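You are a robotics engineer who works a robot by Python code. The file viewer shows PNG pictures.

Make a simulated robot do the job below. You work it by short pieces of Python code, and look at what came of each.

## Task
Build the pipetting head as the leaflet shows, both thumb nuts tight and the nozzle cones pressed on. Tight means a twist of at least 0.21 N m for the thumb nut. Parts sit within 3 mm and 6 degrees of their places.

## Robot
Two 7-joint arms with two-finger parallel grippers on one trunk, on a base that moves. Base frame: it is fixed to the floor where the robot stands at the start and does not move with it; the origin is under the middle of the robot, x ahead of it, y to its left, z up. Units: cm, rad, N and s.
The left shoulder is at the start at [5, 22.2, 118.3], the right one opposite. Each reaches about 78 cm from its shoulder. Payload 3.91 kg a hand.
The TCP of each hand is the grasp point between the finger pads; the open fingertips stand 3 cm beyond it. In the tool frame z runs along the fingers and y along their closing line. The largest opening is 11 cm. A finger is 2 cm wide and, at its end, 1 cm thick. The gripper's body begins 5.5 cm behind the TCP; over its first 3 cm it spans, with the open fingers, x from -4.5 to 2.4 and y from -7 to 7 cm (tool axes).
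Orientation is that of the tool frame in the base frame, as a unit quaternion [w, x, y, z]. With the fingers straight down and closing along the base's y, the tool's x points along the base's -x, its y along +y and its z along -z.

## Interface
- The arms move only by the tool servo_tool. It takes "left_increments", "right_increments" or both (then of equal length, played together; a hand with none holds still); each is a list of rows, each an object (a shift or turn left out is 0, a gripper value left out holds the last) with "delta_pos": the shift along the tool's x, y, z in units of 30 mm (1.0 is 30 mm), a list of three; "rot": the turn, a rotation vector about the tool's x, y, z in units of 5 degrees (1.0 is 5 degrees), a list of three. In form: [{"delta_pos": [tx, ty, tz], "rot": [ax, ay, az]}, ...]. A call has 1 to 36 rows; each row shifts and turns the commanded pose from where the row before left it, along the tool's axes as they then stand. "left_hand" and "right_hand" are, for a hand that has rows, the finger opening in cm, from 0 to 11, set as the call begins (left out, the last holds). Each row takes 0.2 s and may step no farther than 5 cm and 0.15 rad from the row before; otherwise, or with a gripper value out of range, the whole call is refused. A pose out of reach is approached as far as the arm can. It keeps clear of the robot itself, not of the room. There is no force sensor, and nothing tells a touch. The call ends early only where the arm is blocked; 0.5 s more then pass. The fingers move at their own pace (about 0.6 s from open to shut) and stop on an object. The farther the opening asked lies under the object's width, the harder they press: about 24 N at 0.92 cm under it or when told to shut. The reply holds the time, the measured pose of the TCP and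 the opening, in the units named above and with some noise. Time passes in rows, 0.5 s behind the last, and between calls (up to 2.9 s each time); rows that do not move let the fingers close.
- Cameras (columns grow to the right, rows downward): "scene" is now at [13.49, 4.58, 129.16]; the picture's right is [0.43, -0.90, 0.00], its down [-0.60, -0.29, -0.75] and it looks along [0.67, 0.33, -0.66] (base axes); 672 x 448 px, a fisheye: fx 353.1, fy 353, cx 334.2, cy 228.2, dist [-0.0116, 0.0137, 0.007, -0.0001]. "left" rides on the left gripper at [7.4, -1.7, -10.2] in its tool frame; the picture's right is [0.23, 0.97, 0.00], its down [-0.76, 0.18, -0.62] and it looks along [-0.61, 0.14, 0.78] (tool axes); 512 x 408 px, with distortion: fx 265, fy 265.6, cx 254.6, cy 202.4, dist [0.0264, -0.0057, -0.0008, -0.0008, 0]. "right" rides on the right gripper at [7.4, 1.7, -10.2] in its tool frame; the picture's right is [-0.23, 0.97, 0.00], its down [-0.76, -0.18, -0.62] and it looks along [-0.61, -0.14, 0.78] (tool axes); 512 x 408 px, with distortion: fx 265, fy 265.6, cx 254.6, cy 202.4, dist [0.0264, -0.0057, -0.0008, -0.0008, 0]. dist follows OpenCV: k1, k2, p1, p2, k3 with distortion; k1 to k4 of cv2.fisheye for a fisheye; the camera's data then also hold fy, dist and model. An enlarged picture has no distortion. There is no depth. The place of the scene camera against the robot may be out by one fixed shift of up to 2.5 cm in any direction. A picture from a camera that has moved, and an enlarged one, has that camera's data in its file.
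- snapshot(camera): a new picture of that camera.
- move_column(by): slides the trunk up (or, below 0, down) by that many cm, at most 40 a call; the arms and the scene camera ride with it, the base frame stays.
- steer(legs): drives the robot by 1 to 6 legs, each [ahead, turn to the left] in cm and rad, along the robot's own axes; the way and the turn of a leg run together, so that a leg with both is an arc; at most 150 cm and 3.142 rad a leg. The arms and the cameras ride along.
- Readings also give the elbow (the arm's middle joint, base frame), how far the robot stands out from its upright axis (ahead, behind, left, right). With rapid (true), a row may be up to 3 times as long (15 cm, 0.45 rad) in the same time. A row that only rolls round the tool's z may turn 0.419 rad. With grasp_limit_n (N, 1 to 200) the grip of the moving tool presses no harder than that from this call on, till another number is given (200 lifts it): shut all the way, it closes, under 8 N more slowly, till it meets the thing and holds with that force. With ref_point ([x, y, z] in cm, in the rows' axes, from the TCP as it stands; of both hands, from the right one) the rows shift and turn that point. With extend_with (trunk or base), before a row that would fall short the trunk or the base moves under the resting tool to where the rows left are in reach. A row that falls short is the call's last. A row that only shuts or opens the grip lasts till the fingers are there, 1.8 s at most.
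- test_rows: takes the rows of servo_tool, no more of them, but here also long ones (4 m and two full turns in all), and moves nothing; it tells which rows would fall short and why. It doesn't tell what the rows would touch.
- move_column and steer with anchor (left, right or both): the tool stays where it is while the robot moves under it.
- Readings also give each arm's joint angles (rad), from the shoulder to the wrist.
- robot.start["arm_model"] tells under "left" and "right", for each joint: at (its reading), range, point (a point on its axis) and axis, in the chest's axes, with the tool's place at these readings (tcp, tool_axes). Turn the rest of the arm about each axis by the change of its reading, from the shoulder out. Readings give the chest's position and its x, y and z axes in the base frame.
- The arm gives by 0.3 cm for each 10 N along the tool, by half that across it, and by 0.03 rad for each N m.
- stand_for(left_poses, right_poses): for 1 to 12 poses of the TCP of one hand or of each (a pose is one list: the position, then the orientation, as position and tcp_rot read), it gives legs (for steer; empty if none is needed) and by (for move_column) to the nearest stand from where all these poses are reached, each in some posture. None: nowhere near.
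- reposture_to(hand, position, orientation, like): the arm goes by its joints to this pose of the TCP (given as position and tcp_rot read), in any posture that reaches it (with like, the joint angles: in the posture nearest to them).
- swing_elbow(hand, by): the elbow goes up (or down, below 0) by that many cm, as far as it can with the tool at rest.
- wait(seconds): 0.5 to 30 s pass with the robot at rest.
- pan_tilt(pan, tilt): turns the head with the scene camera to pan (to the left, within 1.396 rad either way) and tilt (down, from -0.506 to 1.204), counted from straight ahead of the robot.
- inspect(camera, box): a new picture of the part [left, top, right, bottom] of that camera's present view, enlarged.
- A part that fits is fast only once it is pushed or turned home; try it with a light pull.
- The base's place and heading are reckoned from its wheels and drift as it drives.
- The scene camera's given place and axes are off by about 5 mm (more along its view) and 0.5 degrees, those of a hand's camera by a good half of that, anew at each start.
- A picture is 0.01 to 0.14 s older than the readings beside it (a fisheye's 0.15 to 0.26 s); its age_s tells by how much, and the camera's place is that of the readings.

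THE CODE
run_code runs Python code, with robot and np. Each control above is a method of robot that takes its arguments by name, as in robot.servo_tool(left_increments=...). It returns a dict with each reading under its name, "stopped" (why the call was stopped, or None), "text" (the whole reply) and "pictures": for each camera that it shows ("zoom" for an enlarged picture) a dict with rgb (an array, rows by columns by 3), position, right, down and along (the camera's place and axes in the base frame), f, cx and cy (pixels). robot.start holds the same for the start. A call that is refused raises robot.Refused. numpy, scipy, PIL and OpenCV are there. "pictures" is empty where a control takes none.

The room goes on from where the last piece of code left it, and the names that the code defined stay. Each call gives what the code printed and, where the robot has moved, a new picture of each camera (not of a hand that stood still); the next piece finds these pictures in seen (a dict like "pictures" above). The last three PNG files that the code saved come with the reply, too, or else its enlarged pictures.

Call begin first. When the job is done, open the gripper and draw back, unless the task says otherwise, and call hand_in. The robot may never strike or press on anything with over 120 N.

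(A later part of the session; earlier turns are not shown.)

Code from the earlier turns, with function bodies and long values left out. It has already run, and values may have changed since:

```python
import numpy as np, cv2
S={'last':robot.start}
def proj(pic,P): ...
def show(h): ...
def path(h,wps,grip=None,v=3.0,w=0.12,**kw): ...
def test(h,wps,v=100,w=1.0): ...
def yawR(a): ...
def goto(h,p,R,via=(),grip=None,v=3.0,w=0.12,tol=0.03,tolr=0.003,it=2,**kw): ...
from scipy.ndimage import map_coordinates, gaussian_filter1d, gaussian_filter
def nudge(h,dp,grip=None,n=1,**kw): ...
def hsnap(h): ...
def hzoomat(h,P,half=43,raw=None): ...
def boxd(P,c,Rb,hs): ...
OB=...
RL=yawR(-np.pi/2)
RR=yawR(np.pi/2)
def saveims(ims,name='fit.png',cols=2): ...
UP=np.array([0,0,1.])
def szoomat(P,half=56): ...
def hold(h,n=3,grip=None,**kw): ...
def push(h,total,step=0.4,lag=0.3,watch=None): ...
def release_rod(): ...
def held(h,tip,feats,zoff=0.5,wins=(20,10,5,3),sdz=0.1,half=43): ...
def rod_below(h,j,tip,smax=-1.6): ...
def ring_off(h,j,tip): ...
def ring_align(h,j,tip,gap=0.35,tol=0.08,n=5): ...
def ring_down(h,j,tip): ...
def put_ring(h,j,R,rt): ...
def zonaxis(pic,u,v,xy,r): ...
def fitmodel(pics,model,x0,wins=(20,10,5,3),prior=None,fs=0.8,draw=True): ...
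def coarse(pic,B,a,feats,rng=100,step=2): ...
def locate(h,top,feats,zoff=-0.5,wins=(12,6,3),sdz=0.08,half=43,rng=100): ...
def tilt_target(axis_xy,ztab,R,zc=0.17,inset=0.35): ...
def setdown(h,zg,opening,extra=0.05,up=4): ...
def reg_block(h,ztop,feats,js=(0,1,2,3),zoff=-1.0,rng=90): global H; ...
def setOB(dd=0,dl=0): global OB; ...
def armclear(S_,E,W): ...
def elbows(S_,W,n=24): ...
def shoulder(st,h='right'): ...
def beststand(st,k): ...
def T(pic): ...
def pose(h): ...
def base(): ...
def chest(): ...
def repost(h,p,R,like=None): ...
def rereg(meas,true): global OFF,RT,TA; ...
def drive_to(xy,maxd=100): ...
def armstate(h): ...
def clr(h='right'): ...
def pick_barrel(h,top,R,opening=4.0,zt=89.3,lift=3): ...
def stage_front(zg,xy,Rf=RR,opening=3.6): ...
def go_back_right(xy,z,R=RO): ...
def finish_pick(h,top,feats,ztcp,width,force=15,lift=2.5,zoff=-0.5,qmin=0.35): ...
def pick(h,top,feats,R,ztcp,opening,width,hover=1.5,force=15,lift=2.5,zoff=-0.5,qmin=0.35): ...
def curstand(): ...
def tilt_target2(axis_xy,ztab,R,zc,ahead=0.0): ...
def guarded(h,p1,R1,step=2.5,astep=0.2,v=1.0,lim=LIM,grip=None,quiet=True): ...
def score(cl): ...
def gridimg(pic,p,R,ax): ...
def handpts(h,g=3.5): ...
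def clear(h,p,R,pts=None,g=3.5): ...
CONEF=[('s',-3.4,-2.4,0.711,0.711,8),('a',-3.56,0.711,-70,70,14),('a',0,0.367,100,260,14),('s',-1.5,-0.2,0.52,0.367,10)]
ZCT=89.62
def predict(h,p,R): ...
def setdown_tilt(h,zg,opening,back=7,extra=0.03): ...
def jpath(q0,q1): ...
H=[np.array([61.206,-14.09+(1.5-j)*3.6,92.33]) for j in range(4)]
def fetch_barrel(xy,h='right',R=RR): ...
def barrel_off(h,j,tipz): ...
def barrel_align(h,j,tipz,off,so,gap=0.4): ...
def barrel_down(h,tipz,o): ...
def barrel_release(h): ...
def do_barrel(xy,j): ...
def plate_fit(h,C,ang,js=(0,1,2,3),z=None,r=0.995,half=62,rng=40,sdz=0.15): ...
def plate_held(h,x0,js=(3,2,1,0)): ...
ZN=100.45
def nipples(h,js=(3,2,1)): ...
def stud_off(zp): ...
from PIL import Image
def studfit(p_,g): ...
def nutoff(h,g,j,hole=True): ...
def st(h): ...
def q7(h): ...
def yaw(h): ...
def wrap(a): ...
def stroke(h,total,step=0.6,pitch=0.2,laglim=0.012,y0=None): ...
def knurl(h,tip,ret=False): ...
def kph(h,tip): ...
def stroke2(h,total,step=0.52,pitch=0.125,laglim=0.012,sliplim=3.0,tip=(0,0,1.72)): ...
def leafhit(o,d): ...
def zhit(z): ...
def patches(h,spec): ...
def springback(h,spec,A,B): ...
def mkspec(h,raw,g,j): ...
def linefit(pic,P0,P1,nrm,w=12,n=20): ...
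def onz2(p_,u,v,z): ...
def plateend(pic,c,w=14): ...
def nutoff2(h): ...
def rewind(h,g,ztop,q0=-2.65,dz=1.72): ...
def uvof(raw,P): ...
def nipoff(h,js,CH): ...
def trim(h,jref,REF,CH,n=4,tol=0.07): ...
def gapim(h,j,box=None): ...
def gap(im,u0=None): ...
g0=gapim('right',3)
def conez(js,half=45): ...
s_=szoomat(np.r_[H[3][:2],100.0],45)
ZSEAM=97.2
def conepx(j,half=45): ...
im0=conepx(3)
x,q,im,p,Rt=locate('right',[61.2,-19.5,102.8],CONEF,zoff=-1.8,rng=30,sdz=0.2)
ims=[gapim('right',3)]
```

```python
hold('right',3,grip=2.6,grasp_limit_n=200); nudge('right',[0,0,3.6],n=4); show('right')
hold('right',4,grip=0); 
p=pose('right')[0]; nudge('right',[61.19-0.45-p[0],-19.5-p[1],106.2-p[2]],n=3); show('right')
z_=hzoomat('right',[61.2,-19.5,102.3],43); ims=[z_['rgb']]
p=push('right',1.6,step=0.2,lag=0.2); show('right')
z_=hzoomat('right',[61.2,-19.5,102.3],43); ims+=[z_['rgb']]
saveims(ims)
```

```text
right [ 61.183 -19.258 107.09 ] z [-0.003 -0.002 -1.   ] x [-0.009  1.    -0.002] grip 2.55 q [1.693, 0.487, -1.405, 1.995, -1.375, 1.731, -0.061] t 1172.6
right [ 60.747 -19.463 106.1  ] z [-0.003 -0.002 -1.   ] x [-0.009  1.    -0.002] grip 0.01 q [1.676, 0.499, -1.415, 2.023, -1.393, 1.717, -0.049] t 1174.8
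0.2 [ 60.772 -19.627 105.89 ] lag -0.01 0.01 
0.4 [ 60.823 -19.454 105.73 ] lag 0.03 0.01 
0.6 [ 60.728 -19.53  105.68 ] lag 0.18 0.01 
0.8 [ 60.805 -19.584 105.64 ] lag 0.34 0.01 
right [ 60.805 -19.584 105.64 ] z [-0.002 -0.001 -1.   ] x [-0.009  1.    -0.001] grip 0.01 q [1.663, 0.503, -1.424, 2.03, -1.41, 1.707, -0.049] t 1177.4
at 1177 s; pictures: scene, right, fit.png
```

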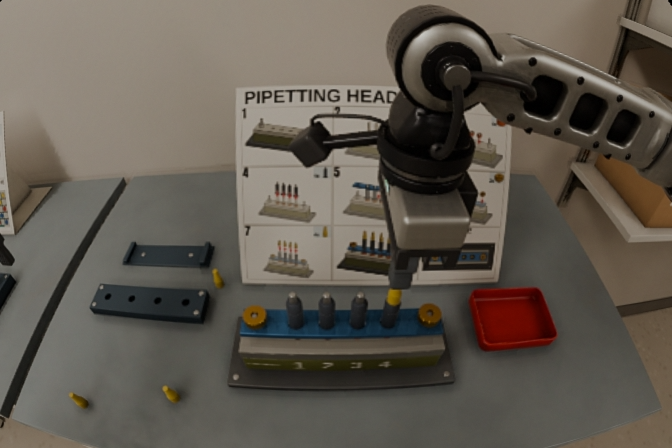

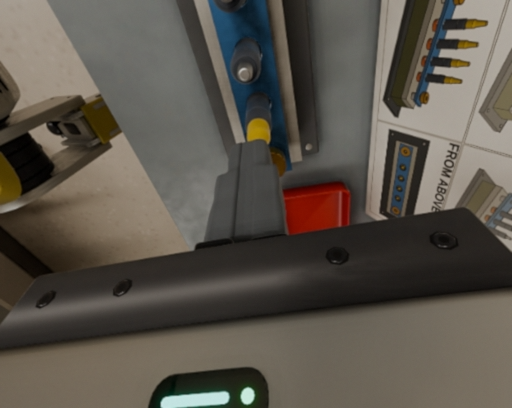

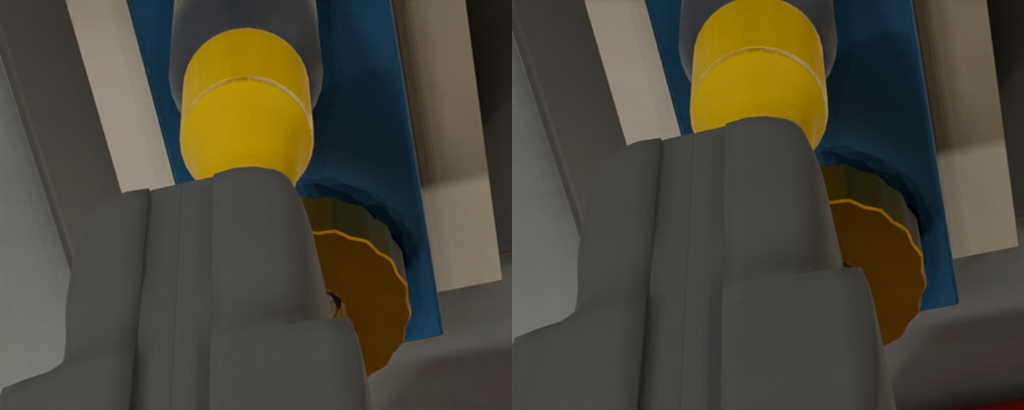

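```python
z1=pose('right')[0][2]
for k in range(3):
    nudge('right',[0,0,-0.17],n=2); show('right')
nudge('right',[0,0,1.2],n=3); nudge('right',[0,0,2.5],n=2)
goto('right',[56,-42,110],RR,it=0,grip=3.0); show('right')
im1=conepx(3); saveims([im0,im1])
```

```text
right [ 60.821 -19.568 105.63 ] z [ 0.  0. -1.] x [-0.007  1.     0.   ] grip 0.01 q [1.663, 0.503, -1.424, 2.03, -1.412, 1.707, -0.049] t 1178.0
right [ 60.831 -19.602 105.62 ] z [ 0.002  0.001 -1.   ] x [-0.007  1.     0.001] grip 0.01 q [1.662, 0.506, -1.424, 2.03, -1.414, 1.705, -0.049] t 1178.7
right [ 60.853 -19.599 105.61 ] z [ 0.003 -0.    -1.   ] x [-0.01  1.   -0.  ] grip 0.01 q [1.662, 0.506, -1.424, 2.03, -1.415, 1.705, -0.051] t 1179.4
right [ 55.98  -41.973 110.09 ] z [ 0.     0.003 -1.   ] x [-0.003  1.     0.003] grip 2.99 q [1.651, 1.328, -1.19, 2.267, -1.246, 1.901, -0.588] t 1183.0
cone 3 seam 472.9 mouth-seam 70.1 top-seam 274.9 px/cm 39.0
at 1183 s; pictures: scene, right, fit.png
```

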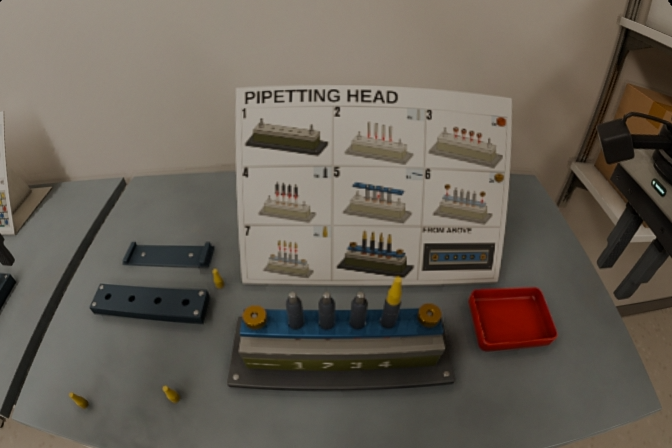

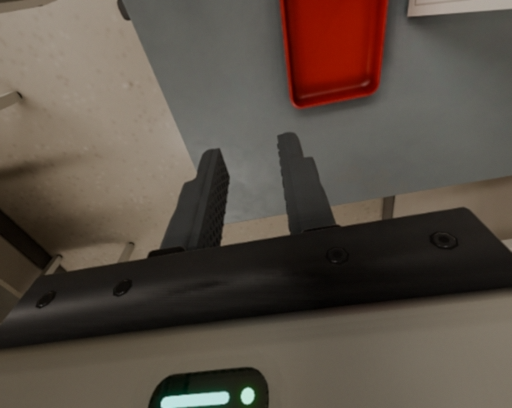

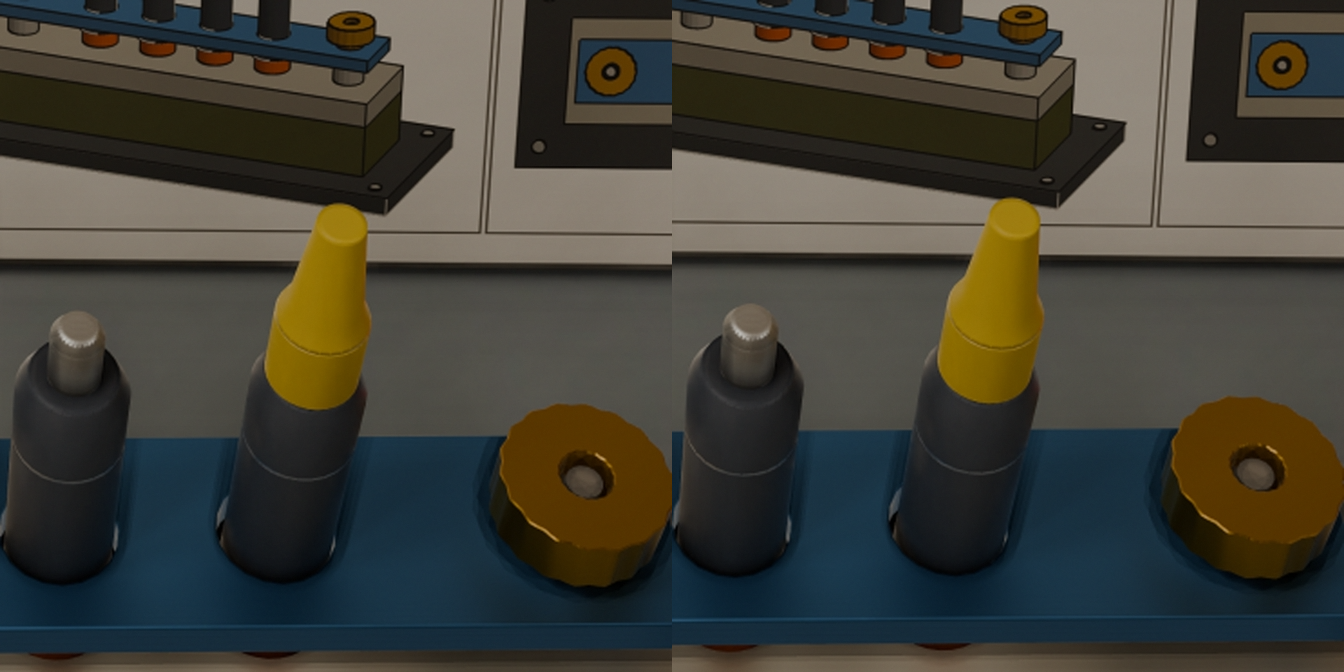

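```python
print(test('left',[(np.array([53.4,8.3,104]),RL),(np.array([53.4,8.3,89.4]),RL)]))
goto('left',[53.4,8.3,98.5],RL,via=[(np.array([53.4,8.3,104.]),RL)],grip=3.0,v=2.5,it=0); show('left')
x,q,im,p,Rt=locate('left',[53.4,8.3,ZCT],CONEF,zoff=-1.8); print(x,q,p); saveims([im])
```

```text
every row is in reach
left [53.655  8.367 98.55 ] z [ 0.002  0.004 -1.   ] x [-0.006 -1.    -0.004] grip 2.98 q [1.339, 1.169, -1.339, 2.51, -1.613, 1.655, -0.236] t 1185.5
[53.303  8.214 89.666] 0.796875 [53.551  8.502 98.616]
at 1186 s; pictures: scene, left, fit.png
```

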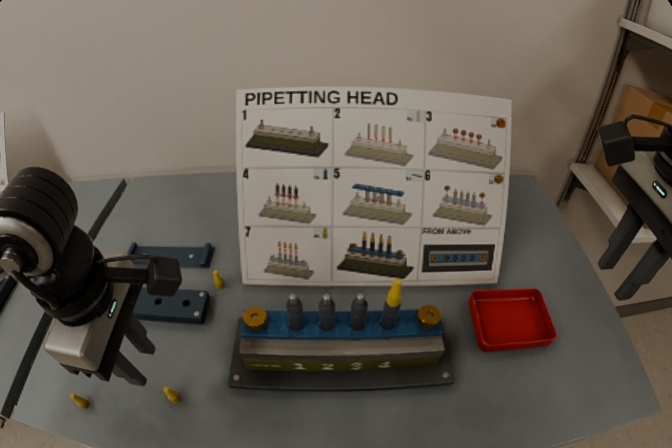

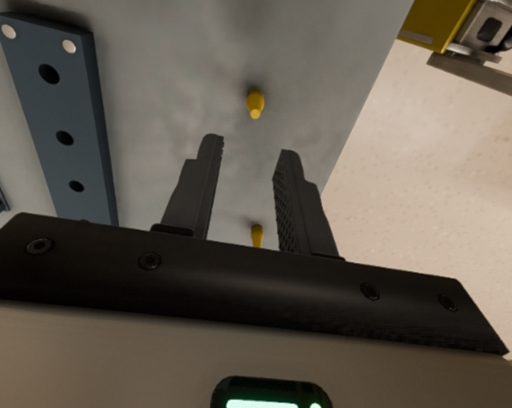

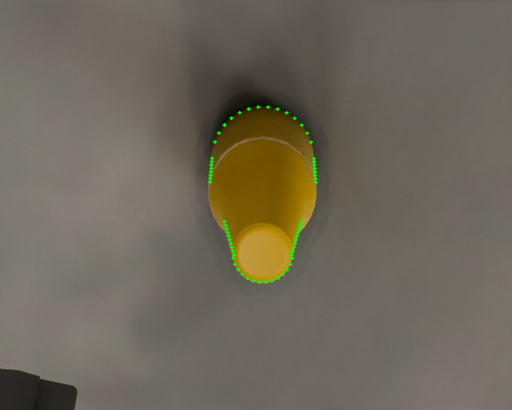

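```python
goto('left',[53.3,8.25,94.1],RL,v=1.0,it=0); show('left')
zg=finish_pick('left',[53.3,8.22,ZCT],CONEF,89.42,1.38,force=15,zoff=-1.8); print(zg); show('left')
hold('left',3,grip=0,grasp_limit_n=200)
xh,q,im=held('left',[0,0,zg-ZCT],CONEF,zoff=1.8); print(xh,q); saveims([im]); CH=xh.copy()
```

```text
left [53.139  8.279 94.11 ] z [-0.003  0.    -1.   ] x [ 0.003 -1.    -0.   ] grip 2.98 q [1.215, 1.169, -1.424, 2.505, -1.794, 1.574, -0.23] t 1187.1
part [53.24   8.11  89.604] 0.88 tool [52.964  8.335 94.007]
part [53.368  8.224 89.691] 0.95 tool [53.323  8.15  90.007]
left [53.412  8.074 89.62 ] z [ 0.003 -0.    -1.   ] x [ 0.004 -1.     0.   ] grip 1.36 q [1.131, 1.14, -1.534, 2.445, -1.97, 1.48, -0.236] t 1191.4
89.61999999999998
left [53.456  8.259 92.04 ] z [ 0.003 -0.    -1.   ] x [ 0.004 -1.     0.   ] grip 1.36 q [1.183, 1.155, -1.482, 2.478, -1.88, 1.529, -0.232] t 1192.5
[-0.  0. -0.] 0.265625
at 1193 s; pictures: scene, left, fit.png
```

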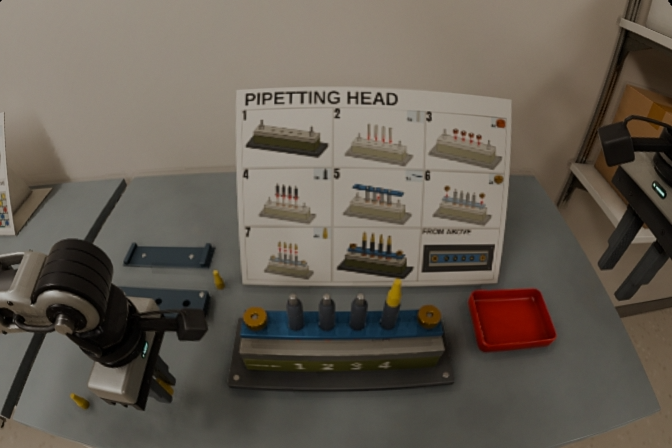

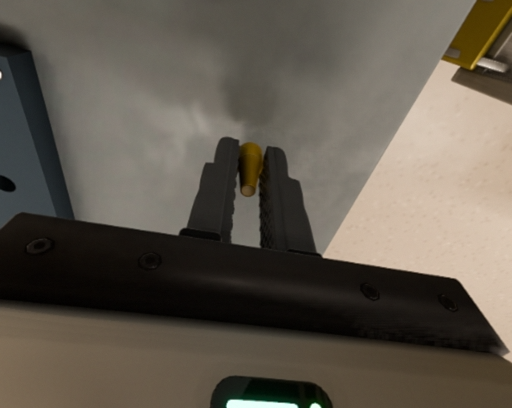

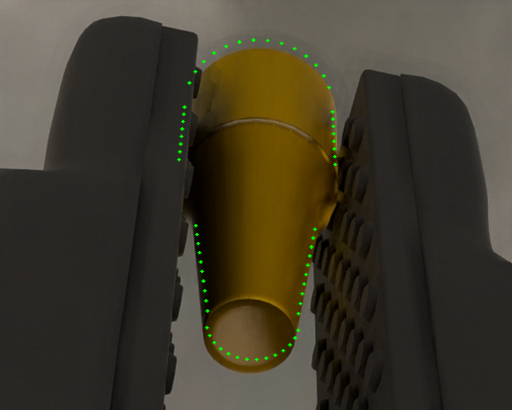

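```python
xh,q,im=held('left',[-0.03,0.01,-0.15],CONEF,zoff=1.8); print(xh,q); CH=xh.copy()
path('left',[(np.array([56,8.2,95.]),RL),(np.array([59,5,104.]),RL),(np.array([61.2,0,107.]),RL),(np.array([61.2,-8.7,107.]),RL)],v=2.5)
goto('left',[61.2,-8.7,106.4],RL,v=1,it=0); show('left')
o,ims=nipoff('left',(0,1),CH); REF=o[1]-o[0]; print('ref',REF); saveims([im]+ims)
```

```text
[-0.003 -0.006 -0.176] 0.4375
left [ 61.243  -8.444 106.29 ] z [ 0.     0.003 -1.   ] x [-0.007 -1.    -0.003] grip 1.36 q [1.653, 0.431, -1.382, 1.976, -1.415, 1.745, 0.0] t 1196.9
0 tip [61.299 -8.847] 0.52 mouth [ 61.315  -8.594 103.11 ] mouth-tip [0.016 0.253]
1 tip [ 61.308 -12.401] 0.45 mouth [ 61.315  -8.594 103.11 ] mouth-tip [0.007 3.807]
ref [-0.009  3.554]
at 1197 s; pictures: scene, left, fit.png
```

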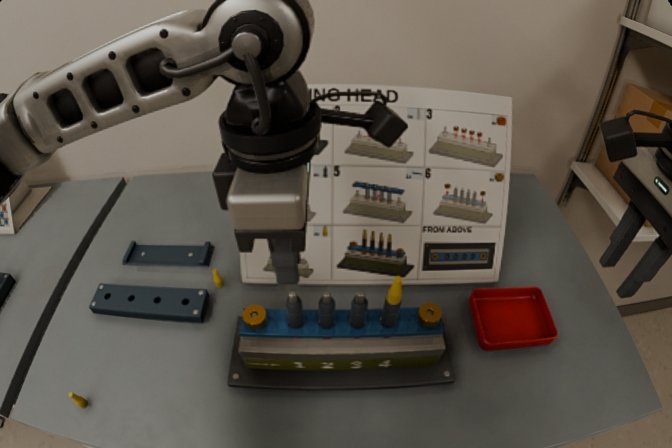

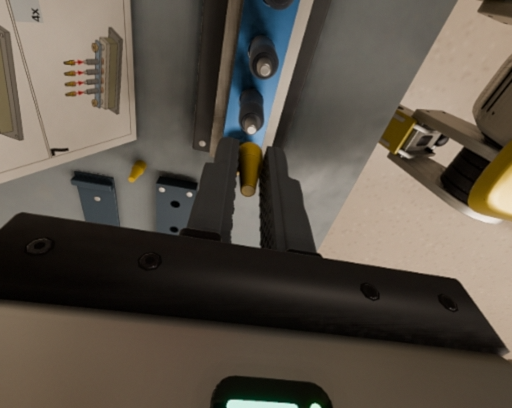

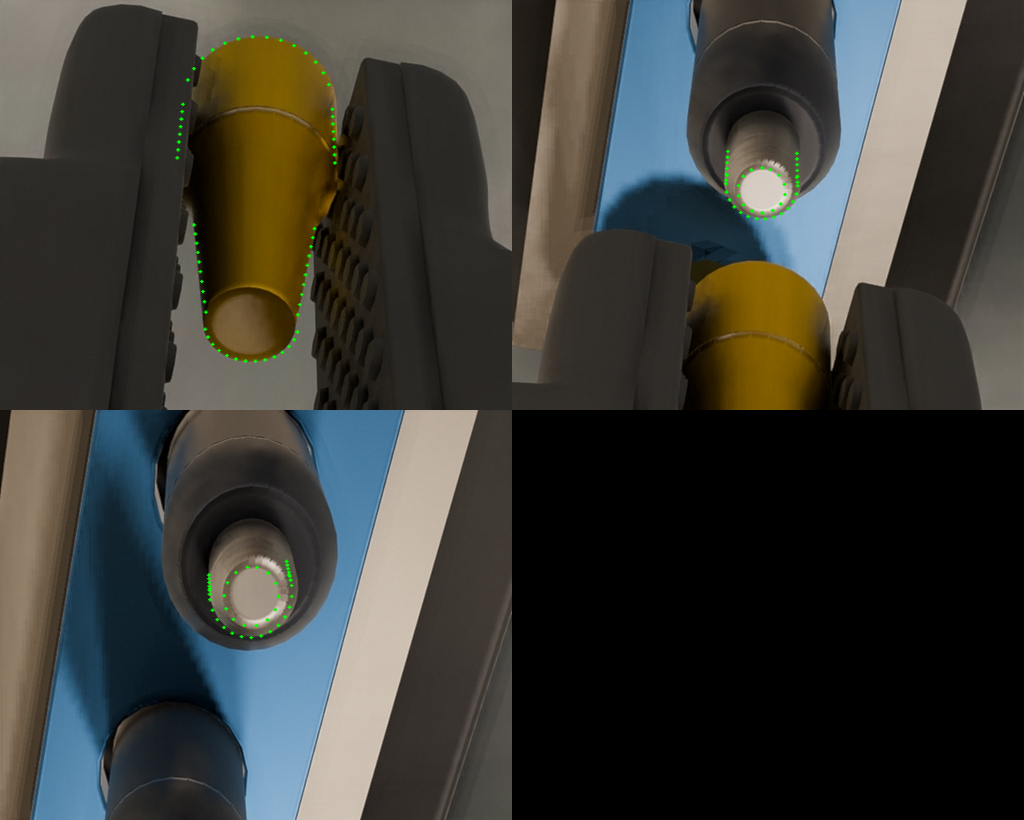

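```python
def seatcone(h,j,jref,o,REF,CH):
    nudge(h,[-0.85*o[j][0],-0.85*o[j][1],100.8-o['z']],n=4); show(h)
    e,ims=trim(h,jref,REF,CH)
    saveims(ims)
    assert np.linalg.norm(e)<0.1
    p=push(h,2.4,step=0.25,lag=0.42); show(h); print('mouth z',p[2]-CH[2]-3.58)
    return ims
ims=seatcone('left',0,1,o,REF,CH)
g=gapim('left',0); saveims(ims+[g])
```

```text
left [ 61.155  -8.845 103.89 ] z [ 0.002  0.004 -1.   ] x [-0.006 -1.    -0.004] grip 1.36 q [1.609, 0.426, -1.421, 1.99, -1.473, 1.71, 0.009] t 1198.1
1 tip [ 61.177 -12.436] 0.33 mouth [ 61.155  -8.82  100.578] mouth-tip [-0.022  3.616]
err [-0.013  0.062]
0.25 [ 61.233  -8.9   103.74 ] lag 0.1 1.36 
0.5 [ 61.185  -8.958 103.45 ] lag 0.06 1.36 
0.75 [ 61.078  -8.791 103.19 ] lag 0.05 1.36 
1.0 [ 61.     -8.914 103.07 ] lag 0.18 1.36 
1.25 [ 61.157  -8.877 102.88 ] lag 0.24 1.36 
1.5 [ 61.154  -8.814 102.47 ] lag 0.08 1.36 
1.75 [ 61.136  -8.912 102.45 ] lag 0.31 1.36 
2.0 [ 61.115  -8.948 102.44 ] lag 0.55 1.36 
left [ 61.115  -8.948 102.44 ] z [ 0.003  0.002 -1.   ] x [-0.006 -1.    -0.002] grip 1.36 q [1.581, 0.431, -1.461, 2.002, -1.517, 1.674, 0.009] t 1203.6
mouth z 99.03608020887256
at 1204 s; pictures: scene, left, fit.png
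```

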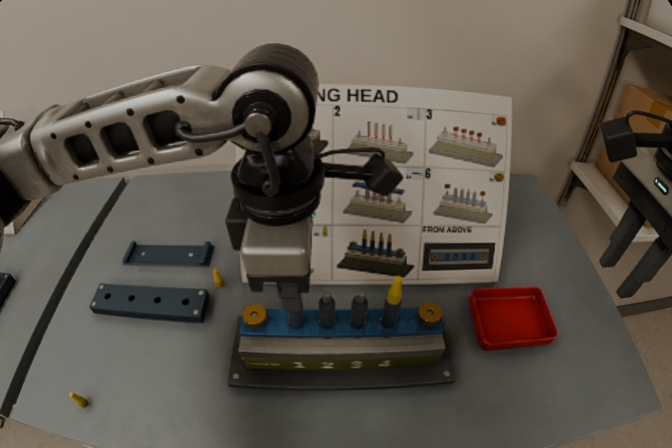

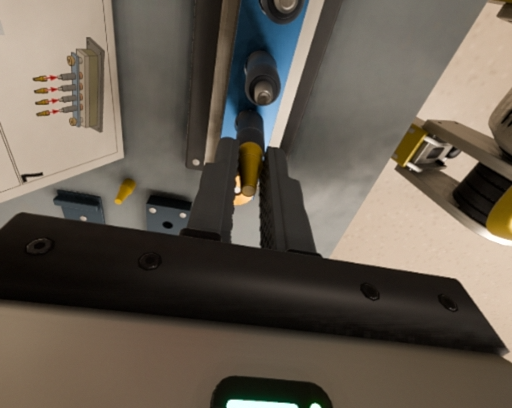

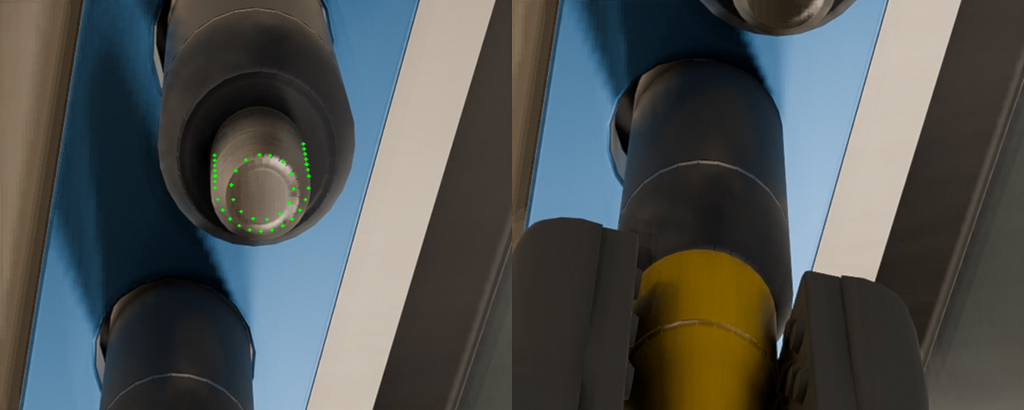

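```python
def gap2(h,j):
    im=gapim(h,j); a=im.astype(float); yel=((a[...,0]-a[...,2])>35)&(a[...,2]<0.35*a[...,0])
    cols=[u for u in range(150,330) if yel[150:,u].any()]; tops=np.array([150+np.argmax(yel[150:,u]) for u in cols])
    u=int(np.mean(np.array(cols)[tops<=tops.min()+2])); vb=int(tops.min())
    g=a[:,u-10:u+11].mean((1,2)); lo=max(vb-125,3); seg=g[lo:vb-45]; r=seg-gaussian_filter(seg,4); vs=lo+int(np.argmax(r[3:-3])+3)
    print('mouth row',vb,'seam row',vs,'gap',vb-vs,'grip',S['last'][h+'_grip_width'],'z',round(pose(h)[0][2],2)); return im
def pulltest(h,j,ease=0.45):
    nudge(h,[0,0,ease],n=2); hold(h,2,grip=2.0); hold(h,7,grip=0,grasp_limit_n=4); ims=[gap2(h,j)]
    for k in range(2):
        nudge(h,[0,0,0.3],n=2); ims.append(gap2(h,j))
    hold(h,3,grip=2.8,grasp_limit_n=200); ims.append(gap2(h,j)); return ims
ims=pulltest('left',0)
nudge('left',[0,0,2],n=3); nudge('left',[0,0,3],n=3); path('left',[(np.array([58,4,108.]),RL),(np.array([54,22,106.]),RL)]); show('left')
saveims([ims[0],ims[2]]); Image.fromarray(conepx(0)).save('b.png')
```

```text
mouth row 251 seam row 163 gap 88 grip 1.38 z 102.55
mouth row 246 seam row 158 gap 88 grip 1.44 z 102.59
mouth row 231 seam row 146 gap 85 grip 1.44 z 102.91
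mouth row 225 seam row 140 gap 85 grip 2.8 z 103.17
left [ 53.884  22.092 105.85 ] z [ 0.001 -0.004 -1.   ] x [-0.003 -1.     0.004] grip 2.8 q [1.578, 1.648, -1.274, 2.328, -1.354, 1.787, -0.855] t 1215.0
cone 0 seam 477.4 mouth-seam 71.0 top-seam 278.3 px/cm 39.5
at 1215 s; pictures: scene, left, fit.png, b.png
```

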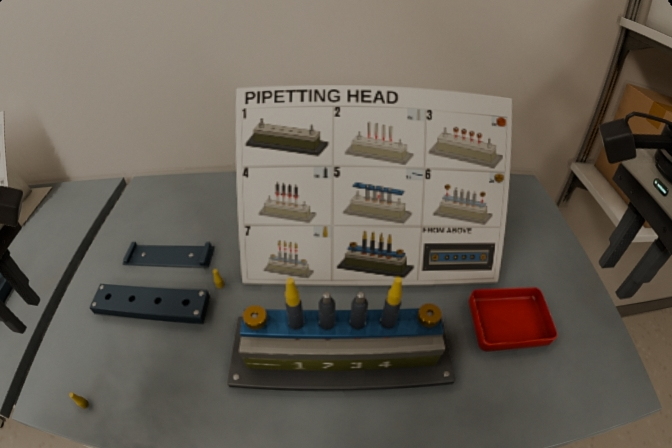

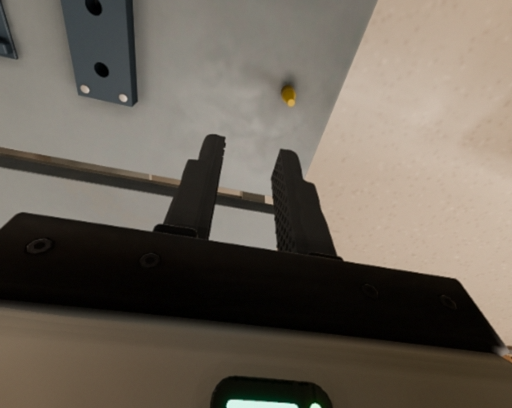

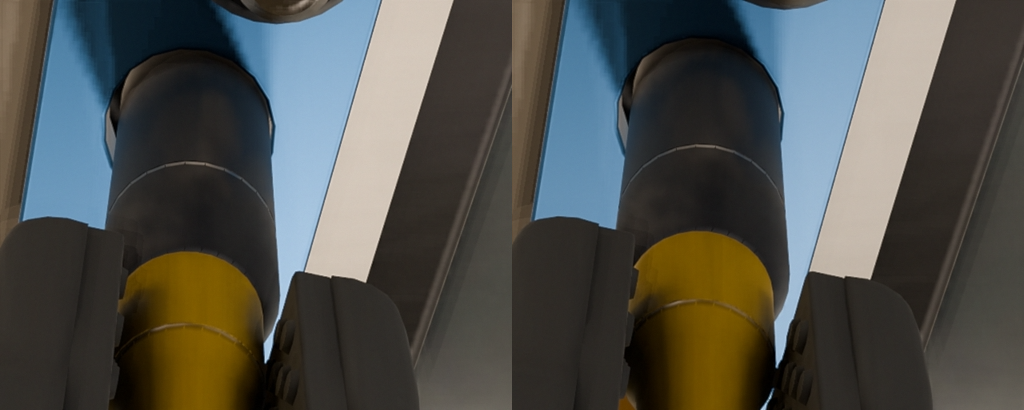

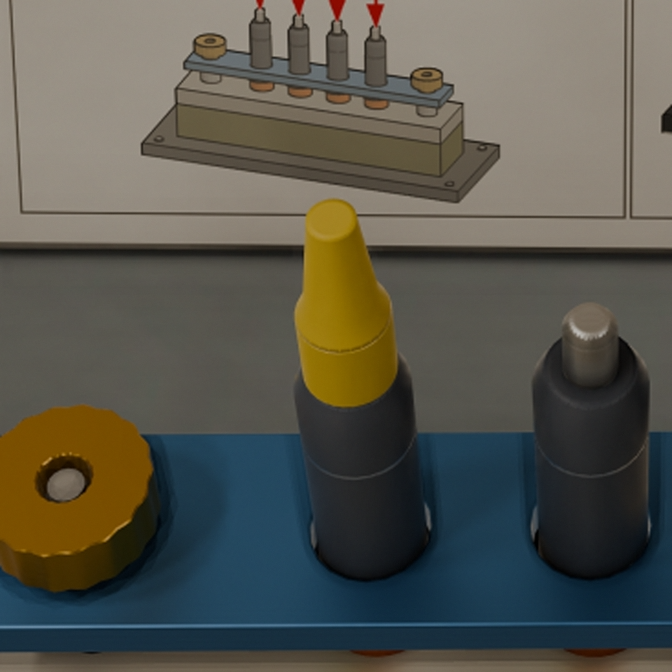

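```python
x,q,im,p,Rt=locate('left',[50.5,22.8,ZCT],CONEF,zoff=-1.8); print(x,q,p)
print(test('left',[(np.array([52,22.8,100]),RL),(np.array([x[0],x[1],94.1]),RL),(np.array([x[0],x[1],89.4]),RL)]))
assert q>0.5
goto('left',[x[0],x[1],94.3],RL,via=[(np.array([52,22.8,100.]),RL)],grip=3.0,v=1.5,it=0); show('left')
x,q,im,p,Rt=locate('left',[x[0],x[1],ZCT],CONEF,zoff=-1.8); print(x,q,p); saveims([im])
```

```text
[50.07  22.72  89.621] 0.875 [ 54.149  22.339 105.913]
every row is in reach
left [50.021 22.709 94.43 ] z [-0.002  0.006 -1.   ] x [-0.003 -1.    -0.006] grip 3.07 q [1.311, 1.822, -1.522, 2.473, -1.695, 1.4, -0.897] t 1217.3
[50.033 22.7   89.669] 0.875 [50.132 22.841 94.407]
at 1217 s; pictures: scene, left, fit.png
```

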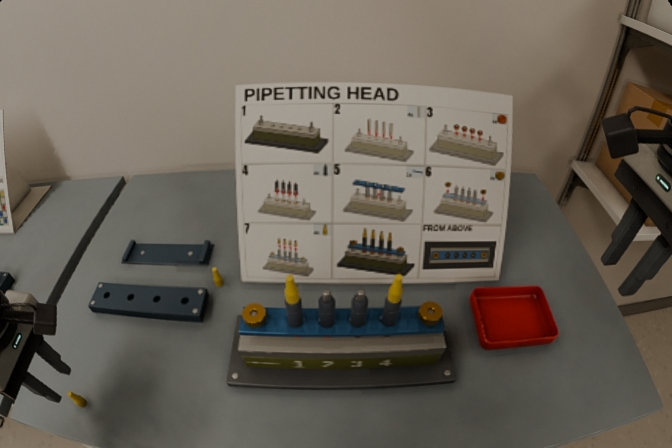

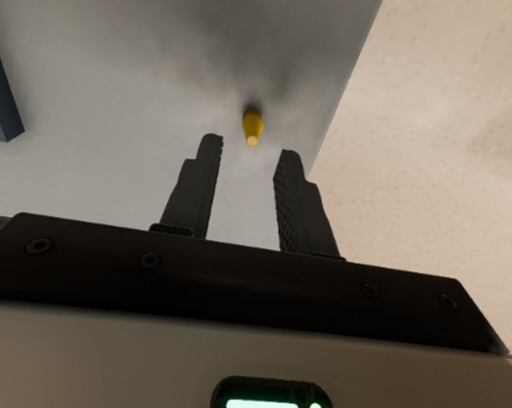

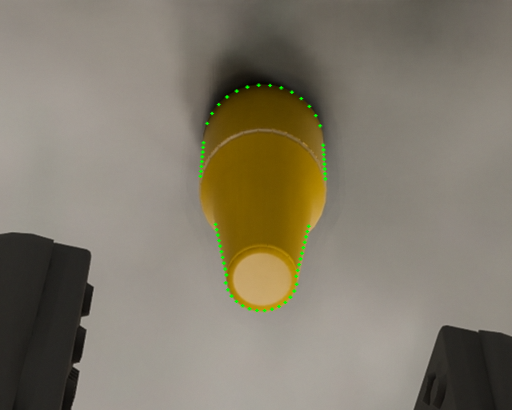

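```python
zg=finish_pick('left',[50.05,22.7,ZCT],CONEF,89.42,1.38,force=15,zoff=-1.8); print(zg); show('left')
hold('left',3,grip=0,grasp_limit_n=200)
xh,q,im=held('left',[-0.03,0.01,-0.17],CONEF,zoff=1.8); print(xh,q); CH=xh.copy()
path('left',[(np.array([53,22.7,98.]),RL),(np.array([59,10,107.]),RL),(np.array([61.2,0,108.5]),RL),(np.array([61.2,-12.3,108.5]),RL)],v=2.5)
goto('left',[61.2,-12.35,106.4],RL,v=1,it=0); show('left')
o,ims=nipoff('left',(1,2),CH); REF=o[2]-o[1]; print('ref',REF); saveims([im]+ims)
```

```text
part [50.033 22.7   89.669] 0.91 tool [50.132 22.841 94.407]
part [49.929 22.804 89.652] 0.86 tool [50.033 22.94  90.01 ]
left [49.9   22.474 89.49 ] z [-0.001  0.004 -1.   ] x [ 0.006 -1.    -0.004] grip 1.36 q [1.201, 1.747, -1.672, 2.419, -1.894, 1.222, -0.826] t 1221.2
89.48999999999997
left [49.878 22.365 92.05 ] z [-0.001  0.004 -1.   ] x [ 0.006 -1.    -0.004] grip 1.36 q [1.236, 1.782, -1.602, 2.452, -1.812, 1.293, -0.85] t 1222.3
[-0.061  0.007 -0.199] 0.75
left [ 60.937 -12.346 106.36 ] z [-0.005  0.006 -1.   ] x [-0.003 -1.    -0.006] grip 1.31 q [1.679, 0.307, -1.443, 1.894, -1.419, 1.695, 0.042] t 1228.5
1 tip [ 61.263 -12.377] 0.38 mouth [ 61.095 -12.218 103.106] mouth-tip [-0.168  0.158]
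2 tip [ 61.217 -15.948] 0.57 mouth [ 61.095 -12.218 103.106] mouth-tip [-0.122  3.73 ]
ref [0.046 3.572]
at 1228 s; pictures: scene, left, fit.png
```

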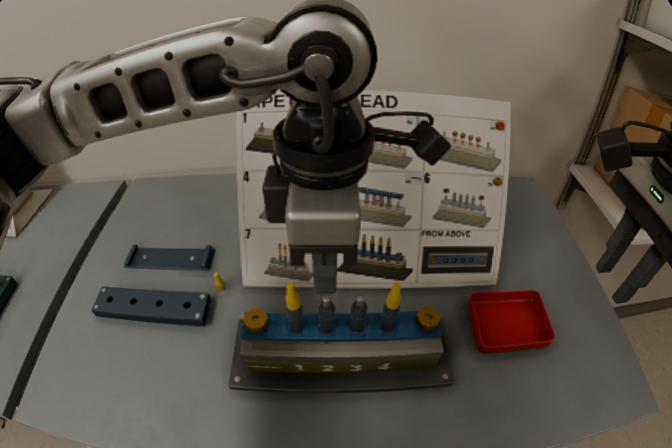

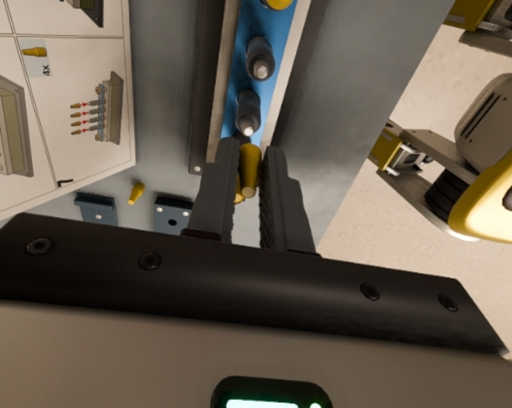

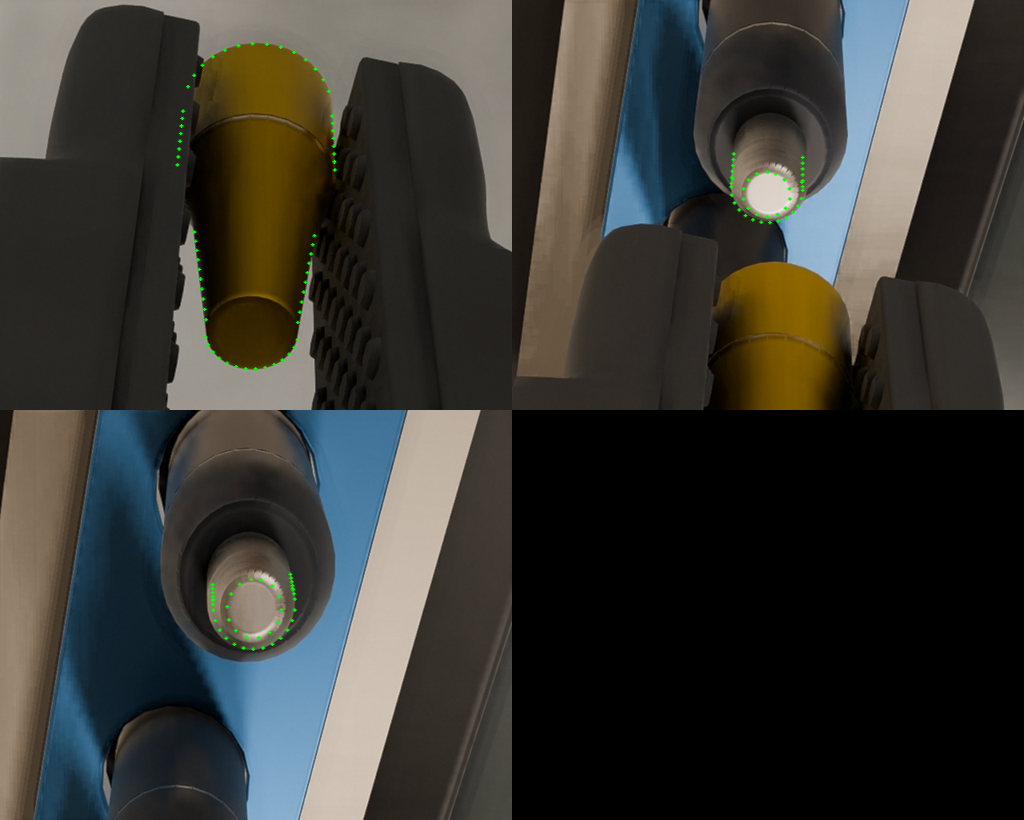

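```python
REF=np.array([0.02,3.58])
ims=seatcone('left',1,2,o,REF,CH)
g=gap2('left',1); saveims(ims+[g])
```

```text
left [ 61.327 -12.472 104.21 ] z [-0.002  0.006 -1.   ] x [-0.003 -1.    -0.006] grip 1.31 q [1.641, 0.309, -1.478, 1.901, -1.47, 1.662, 0.038] t 1229.7
2 tip [ 61.24  -16.161] 0.5 mouth [ 61.325 -12.433 100.873] mouth-tip [0.085 3.729]
err [0.065 0.149]
2 tip [ 61.141 -15.989] 0.5 mouth [ 61.246 -12.441 100.694] mouth-tip [0.105 3.548]
err [ 0.085 -0.032]
2 tip [ 61.24  -15.944] 0.45 mouth [ 61.2   -12.433 100.738] mouth-tip [-0.04   3.511]
err [-0.06  -0.069]
2 tip [ 61.298 -15.91 ] 0.45 mouth [ 61.337 -12.186 100.818] mouth-tip [0.039 3.724]
err [0.019 0.144]
2 tip [ 61.086 -15.971] 0.55 mouth [ 61.19  -12.437 100.785] mouth-tip [0.104 3.534]
err [ 0.084 -0.046]
0.25 [ 61.219 -12.628 103.89 ] lag -0.14 1.34 
0.5 [ 61.199 -12.517 103.61 ] lag -0.17 1.34 
0.75 [ 61.195 -12.568 103.48 ] lag -0.05 1.34 
1.0 [ 61.196 -12.6   103.2  ] lag -0.08 1.34 
1.25 [ 61.188 -12.556 103.07 ] lag 0.04 1.34 
1.5 [ 61.225 -12.536 102.63 ] lag -0.15 1.34 
1.75 [ 61.129 -12.58  102.52 ] lag -0.01 1.34 
2.0 [ 61.118 -12.546 102.52 ] lag 0.24 1.34 
2.25 [ 61.112 -12.565 102.51 ] lag 0.48 1.34 
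left [ 61.112 -12.565 102.51 ] z [ 0.001  0.006 -1.   ] x [-0.003 -1.    -0.006] grip 1.34 q [1.611, 0.305, -1.506, 1.906, -1.51, 1.637, 0.044] t 1238.2
mouth z 99.12876669814538
mouth row 255 seam row 167 gap 88 grip 1.34 z 102.51
at 1238 s; pictures: scene, left, fit.png
```

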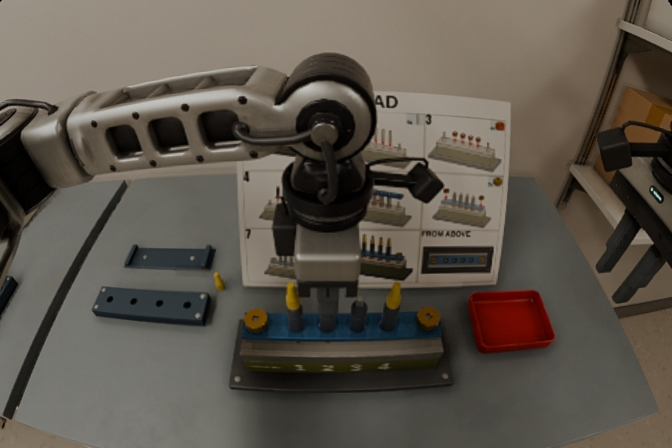

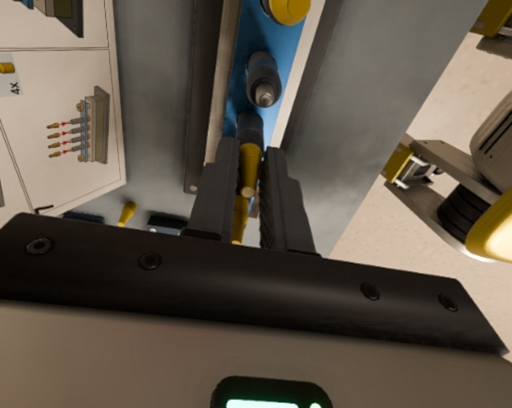

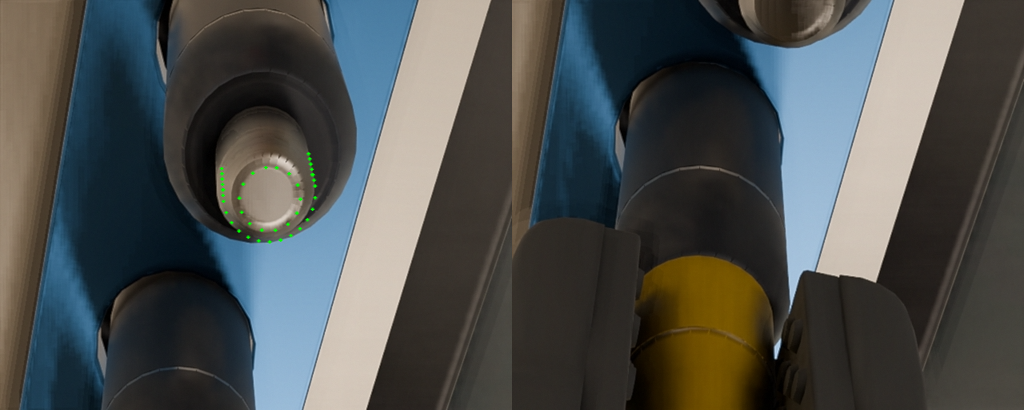

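```python
ims=pulltest('left',1)
nudge('left',[0,0,2],n=3); nudge('left',[0,0,3.5],n=3); path('left',[(np.array([62,2,108.5]),RL),(np.array([69,10,104.]),RL)],v=2.5); show('left'); clr('left')
saveims([ims[0],ims[2]]); conepx(1)
x,q,im,p,Rt=locate('left',[73.3,5.3,ZCT],CONEF,zoff=-1.8); print(x,q,p); C3=x.copy()
raw=hsnap('left'); z_=hzoomat('left',[73,5,87],90,raw); ZZ=z_; Image.fromarray(z_['rgb']).resize((1024,820)).save('b.png'); print(OB)
```

```text
mouth row 265 seam row 174 gap 91 grip 1.39 z 102.42
mouth row 264 seam row 174 gap 90 grip 1.39 z 102.43
mouth row 245 seam row 157 gap 88 grip 1.4 z 102.77
mouth row 234 seam row 149 gap 85 grip 2.81 z 103.12
left [ 68.921  10.04  103.92 ] z [-0.002 -0.001 -1.   ] x [ 0.004 -1.     0.001] grip 2.81 q [1.573, 0.944, -1.412, 1.883, -1.518, 1.723, -0.611] t 1248.5
elbow [ 50.8  32.1 118.3] {'leaf': 11.8, 'foot': 17.0, 'wedge': 13.8, 'wall': 31.1, 'shelf': 76.2, 'tray': 42.0, 'table': 23.4}
cone 1 seam 476.8 mouth-seam 70.9 top-seam 278.8 px/cm 39.4
[73.266  5.156 89.626] 0.578125 [ 69.01   10.074 103.828]
{'leaf': (array([ 81.   , -19.9  ,  99.675]), array([[ 0.5  ,  0.   , -0.866],
       [ 0.   ,  1.   ,  0.   ],
       [ 0.866,  0.   ,  0.5  ]]), array([15.613, 21.1  ,  0.35 ])), 'foot': (array([ 82.8, -19.9,  86.2]), array([[1., 0., 0.],
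       [0., 1., 0.],
       [0., 0., 1.]]), array([ 9.7, 21.1,  0.2])), 'wedge': (array([ 85.031, -19.9  ,  95.574]), array([[-0.292,  0.   ,  0.956],
       [ 0.   ,  1.   , -0.   ],
       [ 0.956,  0.   ,  0.292]]), array([10.613, 12.6  ,  3.   ])), 'wall': (array([115.9,   0. , 100. ]), array([[1., 0., 0.],
       [0., 1., 0.],
       [0., 0., 1.]]), array([ 10, 300, 100])), 'shelf': (array([  94.5, -126. ,  120. ]), array([[1., 0., 0.],
       [0., 1., 0.],
       [0., 0., 1.]]), array([14, 50, 40])), 'tray': (array([ 65.5 , -40.5 ,  87.35]), array([[1., 0., 0.],
       [0., 1., 0.],
       [0., 0., 1.]]), array([5.8, 6.8, 1.3]))}
at 1248 s; pictures: scene, left, fit.png, b.png
```

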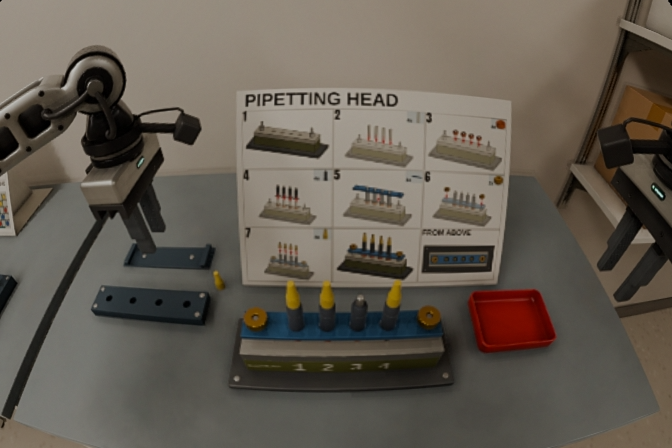

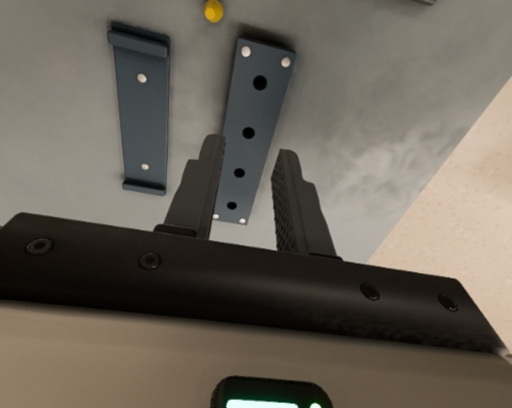

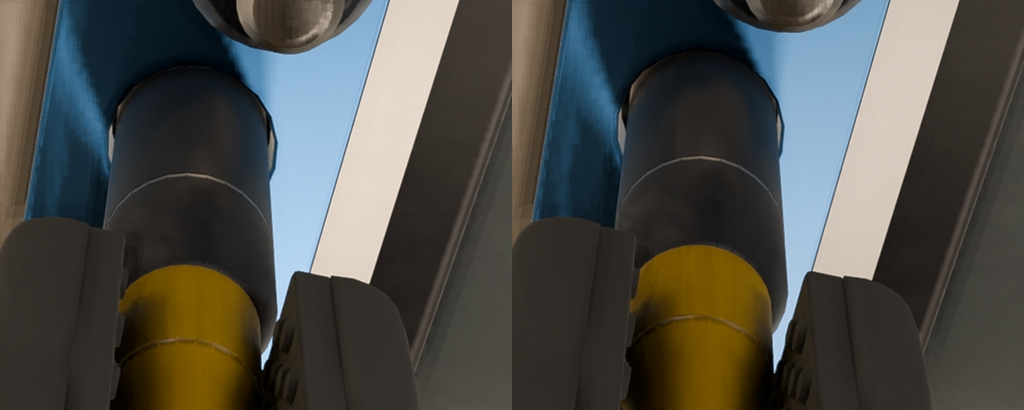

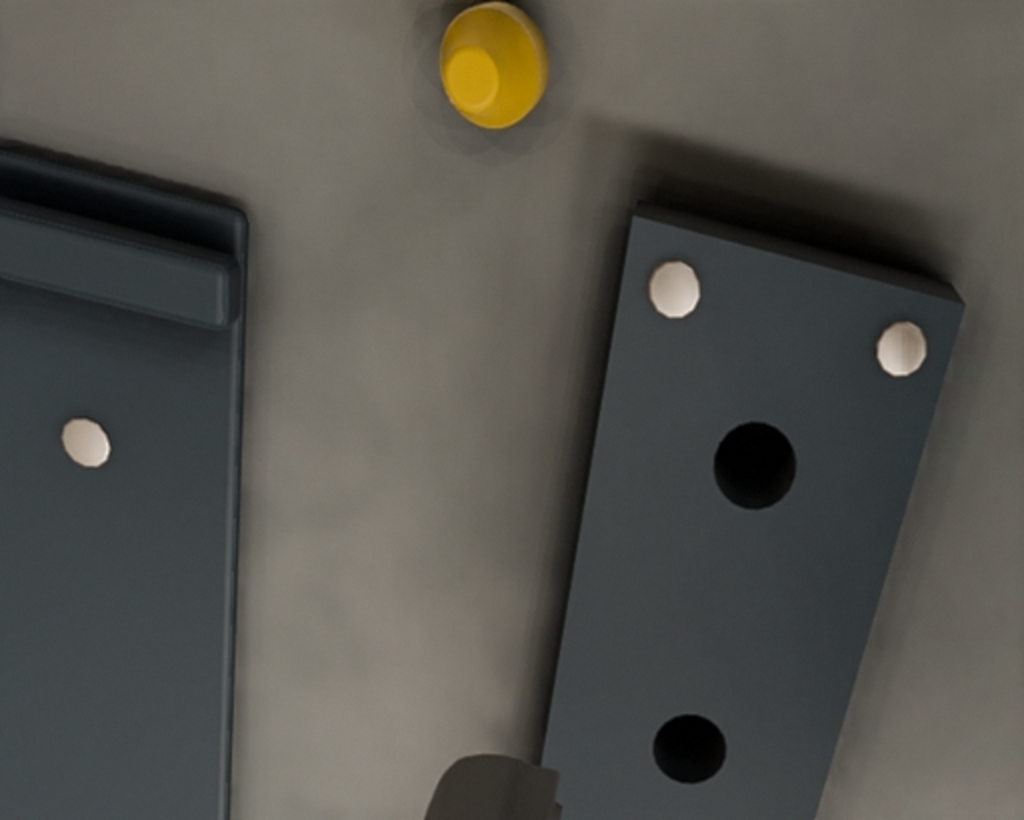

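```python
rc=onz2(ZZ,632/2,216/2,88.4); rc2=onz2(ZZ,963/2,304/2,88.4); rc3=onz2(ZZ,545/2,750/2,88.4); sc=onz2(ZZ,247/2,210/2,86.5); print(rc,rc2,rc3,sc)
s_=szoomat([73.2,2,87],40); Image.fromarray(s_['rgb']).save('b.png'); SZ=s_
def fingerpts(p,R,g):
    P=[]
    for s in (-1,1):
        for z,t in ((3,1.0),(1.6,1.0),(1.5,1.7),(0,1.7),(-2,1.7),(-5,1.7)):
            for x in np.linspace(-1.1,1.1,5):
                for tt in (0,t/2,t): P.append([x,s*(g/2+tt),z])
    return p+np.array(P)@R.T
rack=(np.array([(rc[0]+rc2[0])/2,rc[1]+10,87.2]),np.eye(3),np.array([abs(rc[0]-rc2[0])/2,10,1.3]))
stand=(np.array([sc[0]+2.5,sc[1]+8,87.5]),np.eye(3),np.array([2.5,8,1.5]))
p=np.array([73.27,5.16,89.4])
for az in range(-90,-280,-15):
    R=yawR(np.radians(az)); F=fingerpts(p,R,2.6); c=clear('left',p,R,g=2.6)
    Pb=p+np.array([[x,y,z] for x in (-2.4,0,2.4) for y in np.linspace(-7,7,15) for z in (-5.5,-8.5)])@R.T
    print(az,'rack',round(boxd(F,*rack).min(),2),'stand',round(boxd(F,*stand).min(),2),'finger-leaf',round(min(boxd(F,*OB['leaf']).min(),boxd(F,*OB['foot']).min()),2),'hand-leaf',round(c['leaf'],2),'body7',round(boxd(Pb,*OB['leaf']).min(),2))
```

```text
[70.896  6.317 88.4  ] [65.853  6.31  88.4  ] [70.854 14.723 88.4  ] [76.771  7.84  86.5  ]
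-90 rack 0.06 stand 1.66 finger-leaf 2.86 hand-leaf 1.57 body7 1.56
-105 rack -0.24 stand 2.41 finger-leaf 2.12 hand-leaf 0.13 body7 0.09
-120 rack -0.22 stand 2.97 finger-leaf 1.51 hand-leaf 0.61 body7 -0.25
-135 rack -0.19 stand 3.35 finger-leaf 1.06 hand-leaf 1.2 body7 -0.33
-150 rack -0.08 stand 3.35 finger-leaf 0.81 hand-leaf 0.09 body7 -0.04
-165 rack 0.53 stand 2.98 finger-leaf 0.95 hand-leaf 0.64 body7 0.38
-180 rack 1.27 stand 2.4 finger-leaf 0.96 hand-leaf 1.06 body7 1.88
-195 rack 1.65 stand 1.66 finger-leaf 0.81 hand-leaf 1.19 body7 2.66
-210 rack 1.9 stand 1.22 finger-leaf 1.24 hand-leaf 1.48 body7 3.2
-225 rack 1.46 stand 1.37 finger-leaf 1.63 hand-leaf 1.8 body7 3.37
-240 rack 1.1 stand 1.37 finger-leaf 2.14 hand-leaf 1.26 body7 3.21
-255 rack 0.65 stand 1.22 finger-leaf 2.63 hand-leaf 1.6 body7 2.58
-270 rack 0.06 stand 1.66 finger-leaf 2.86 hand-leaf 1.57 body7 1.56
at 1248 s; pictures: b.png
```

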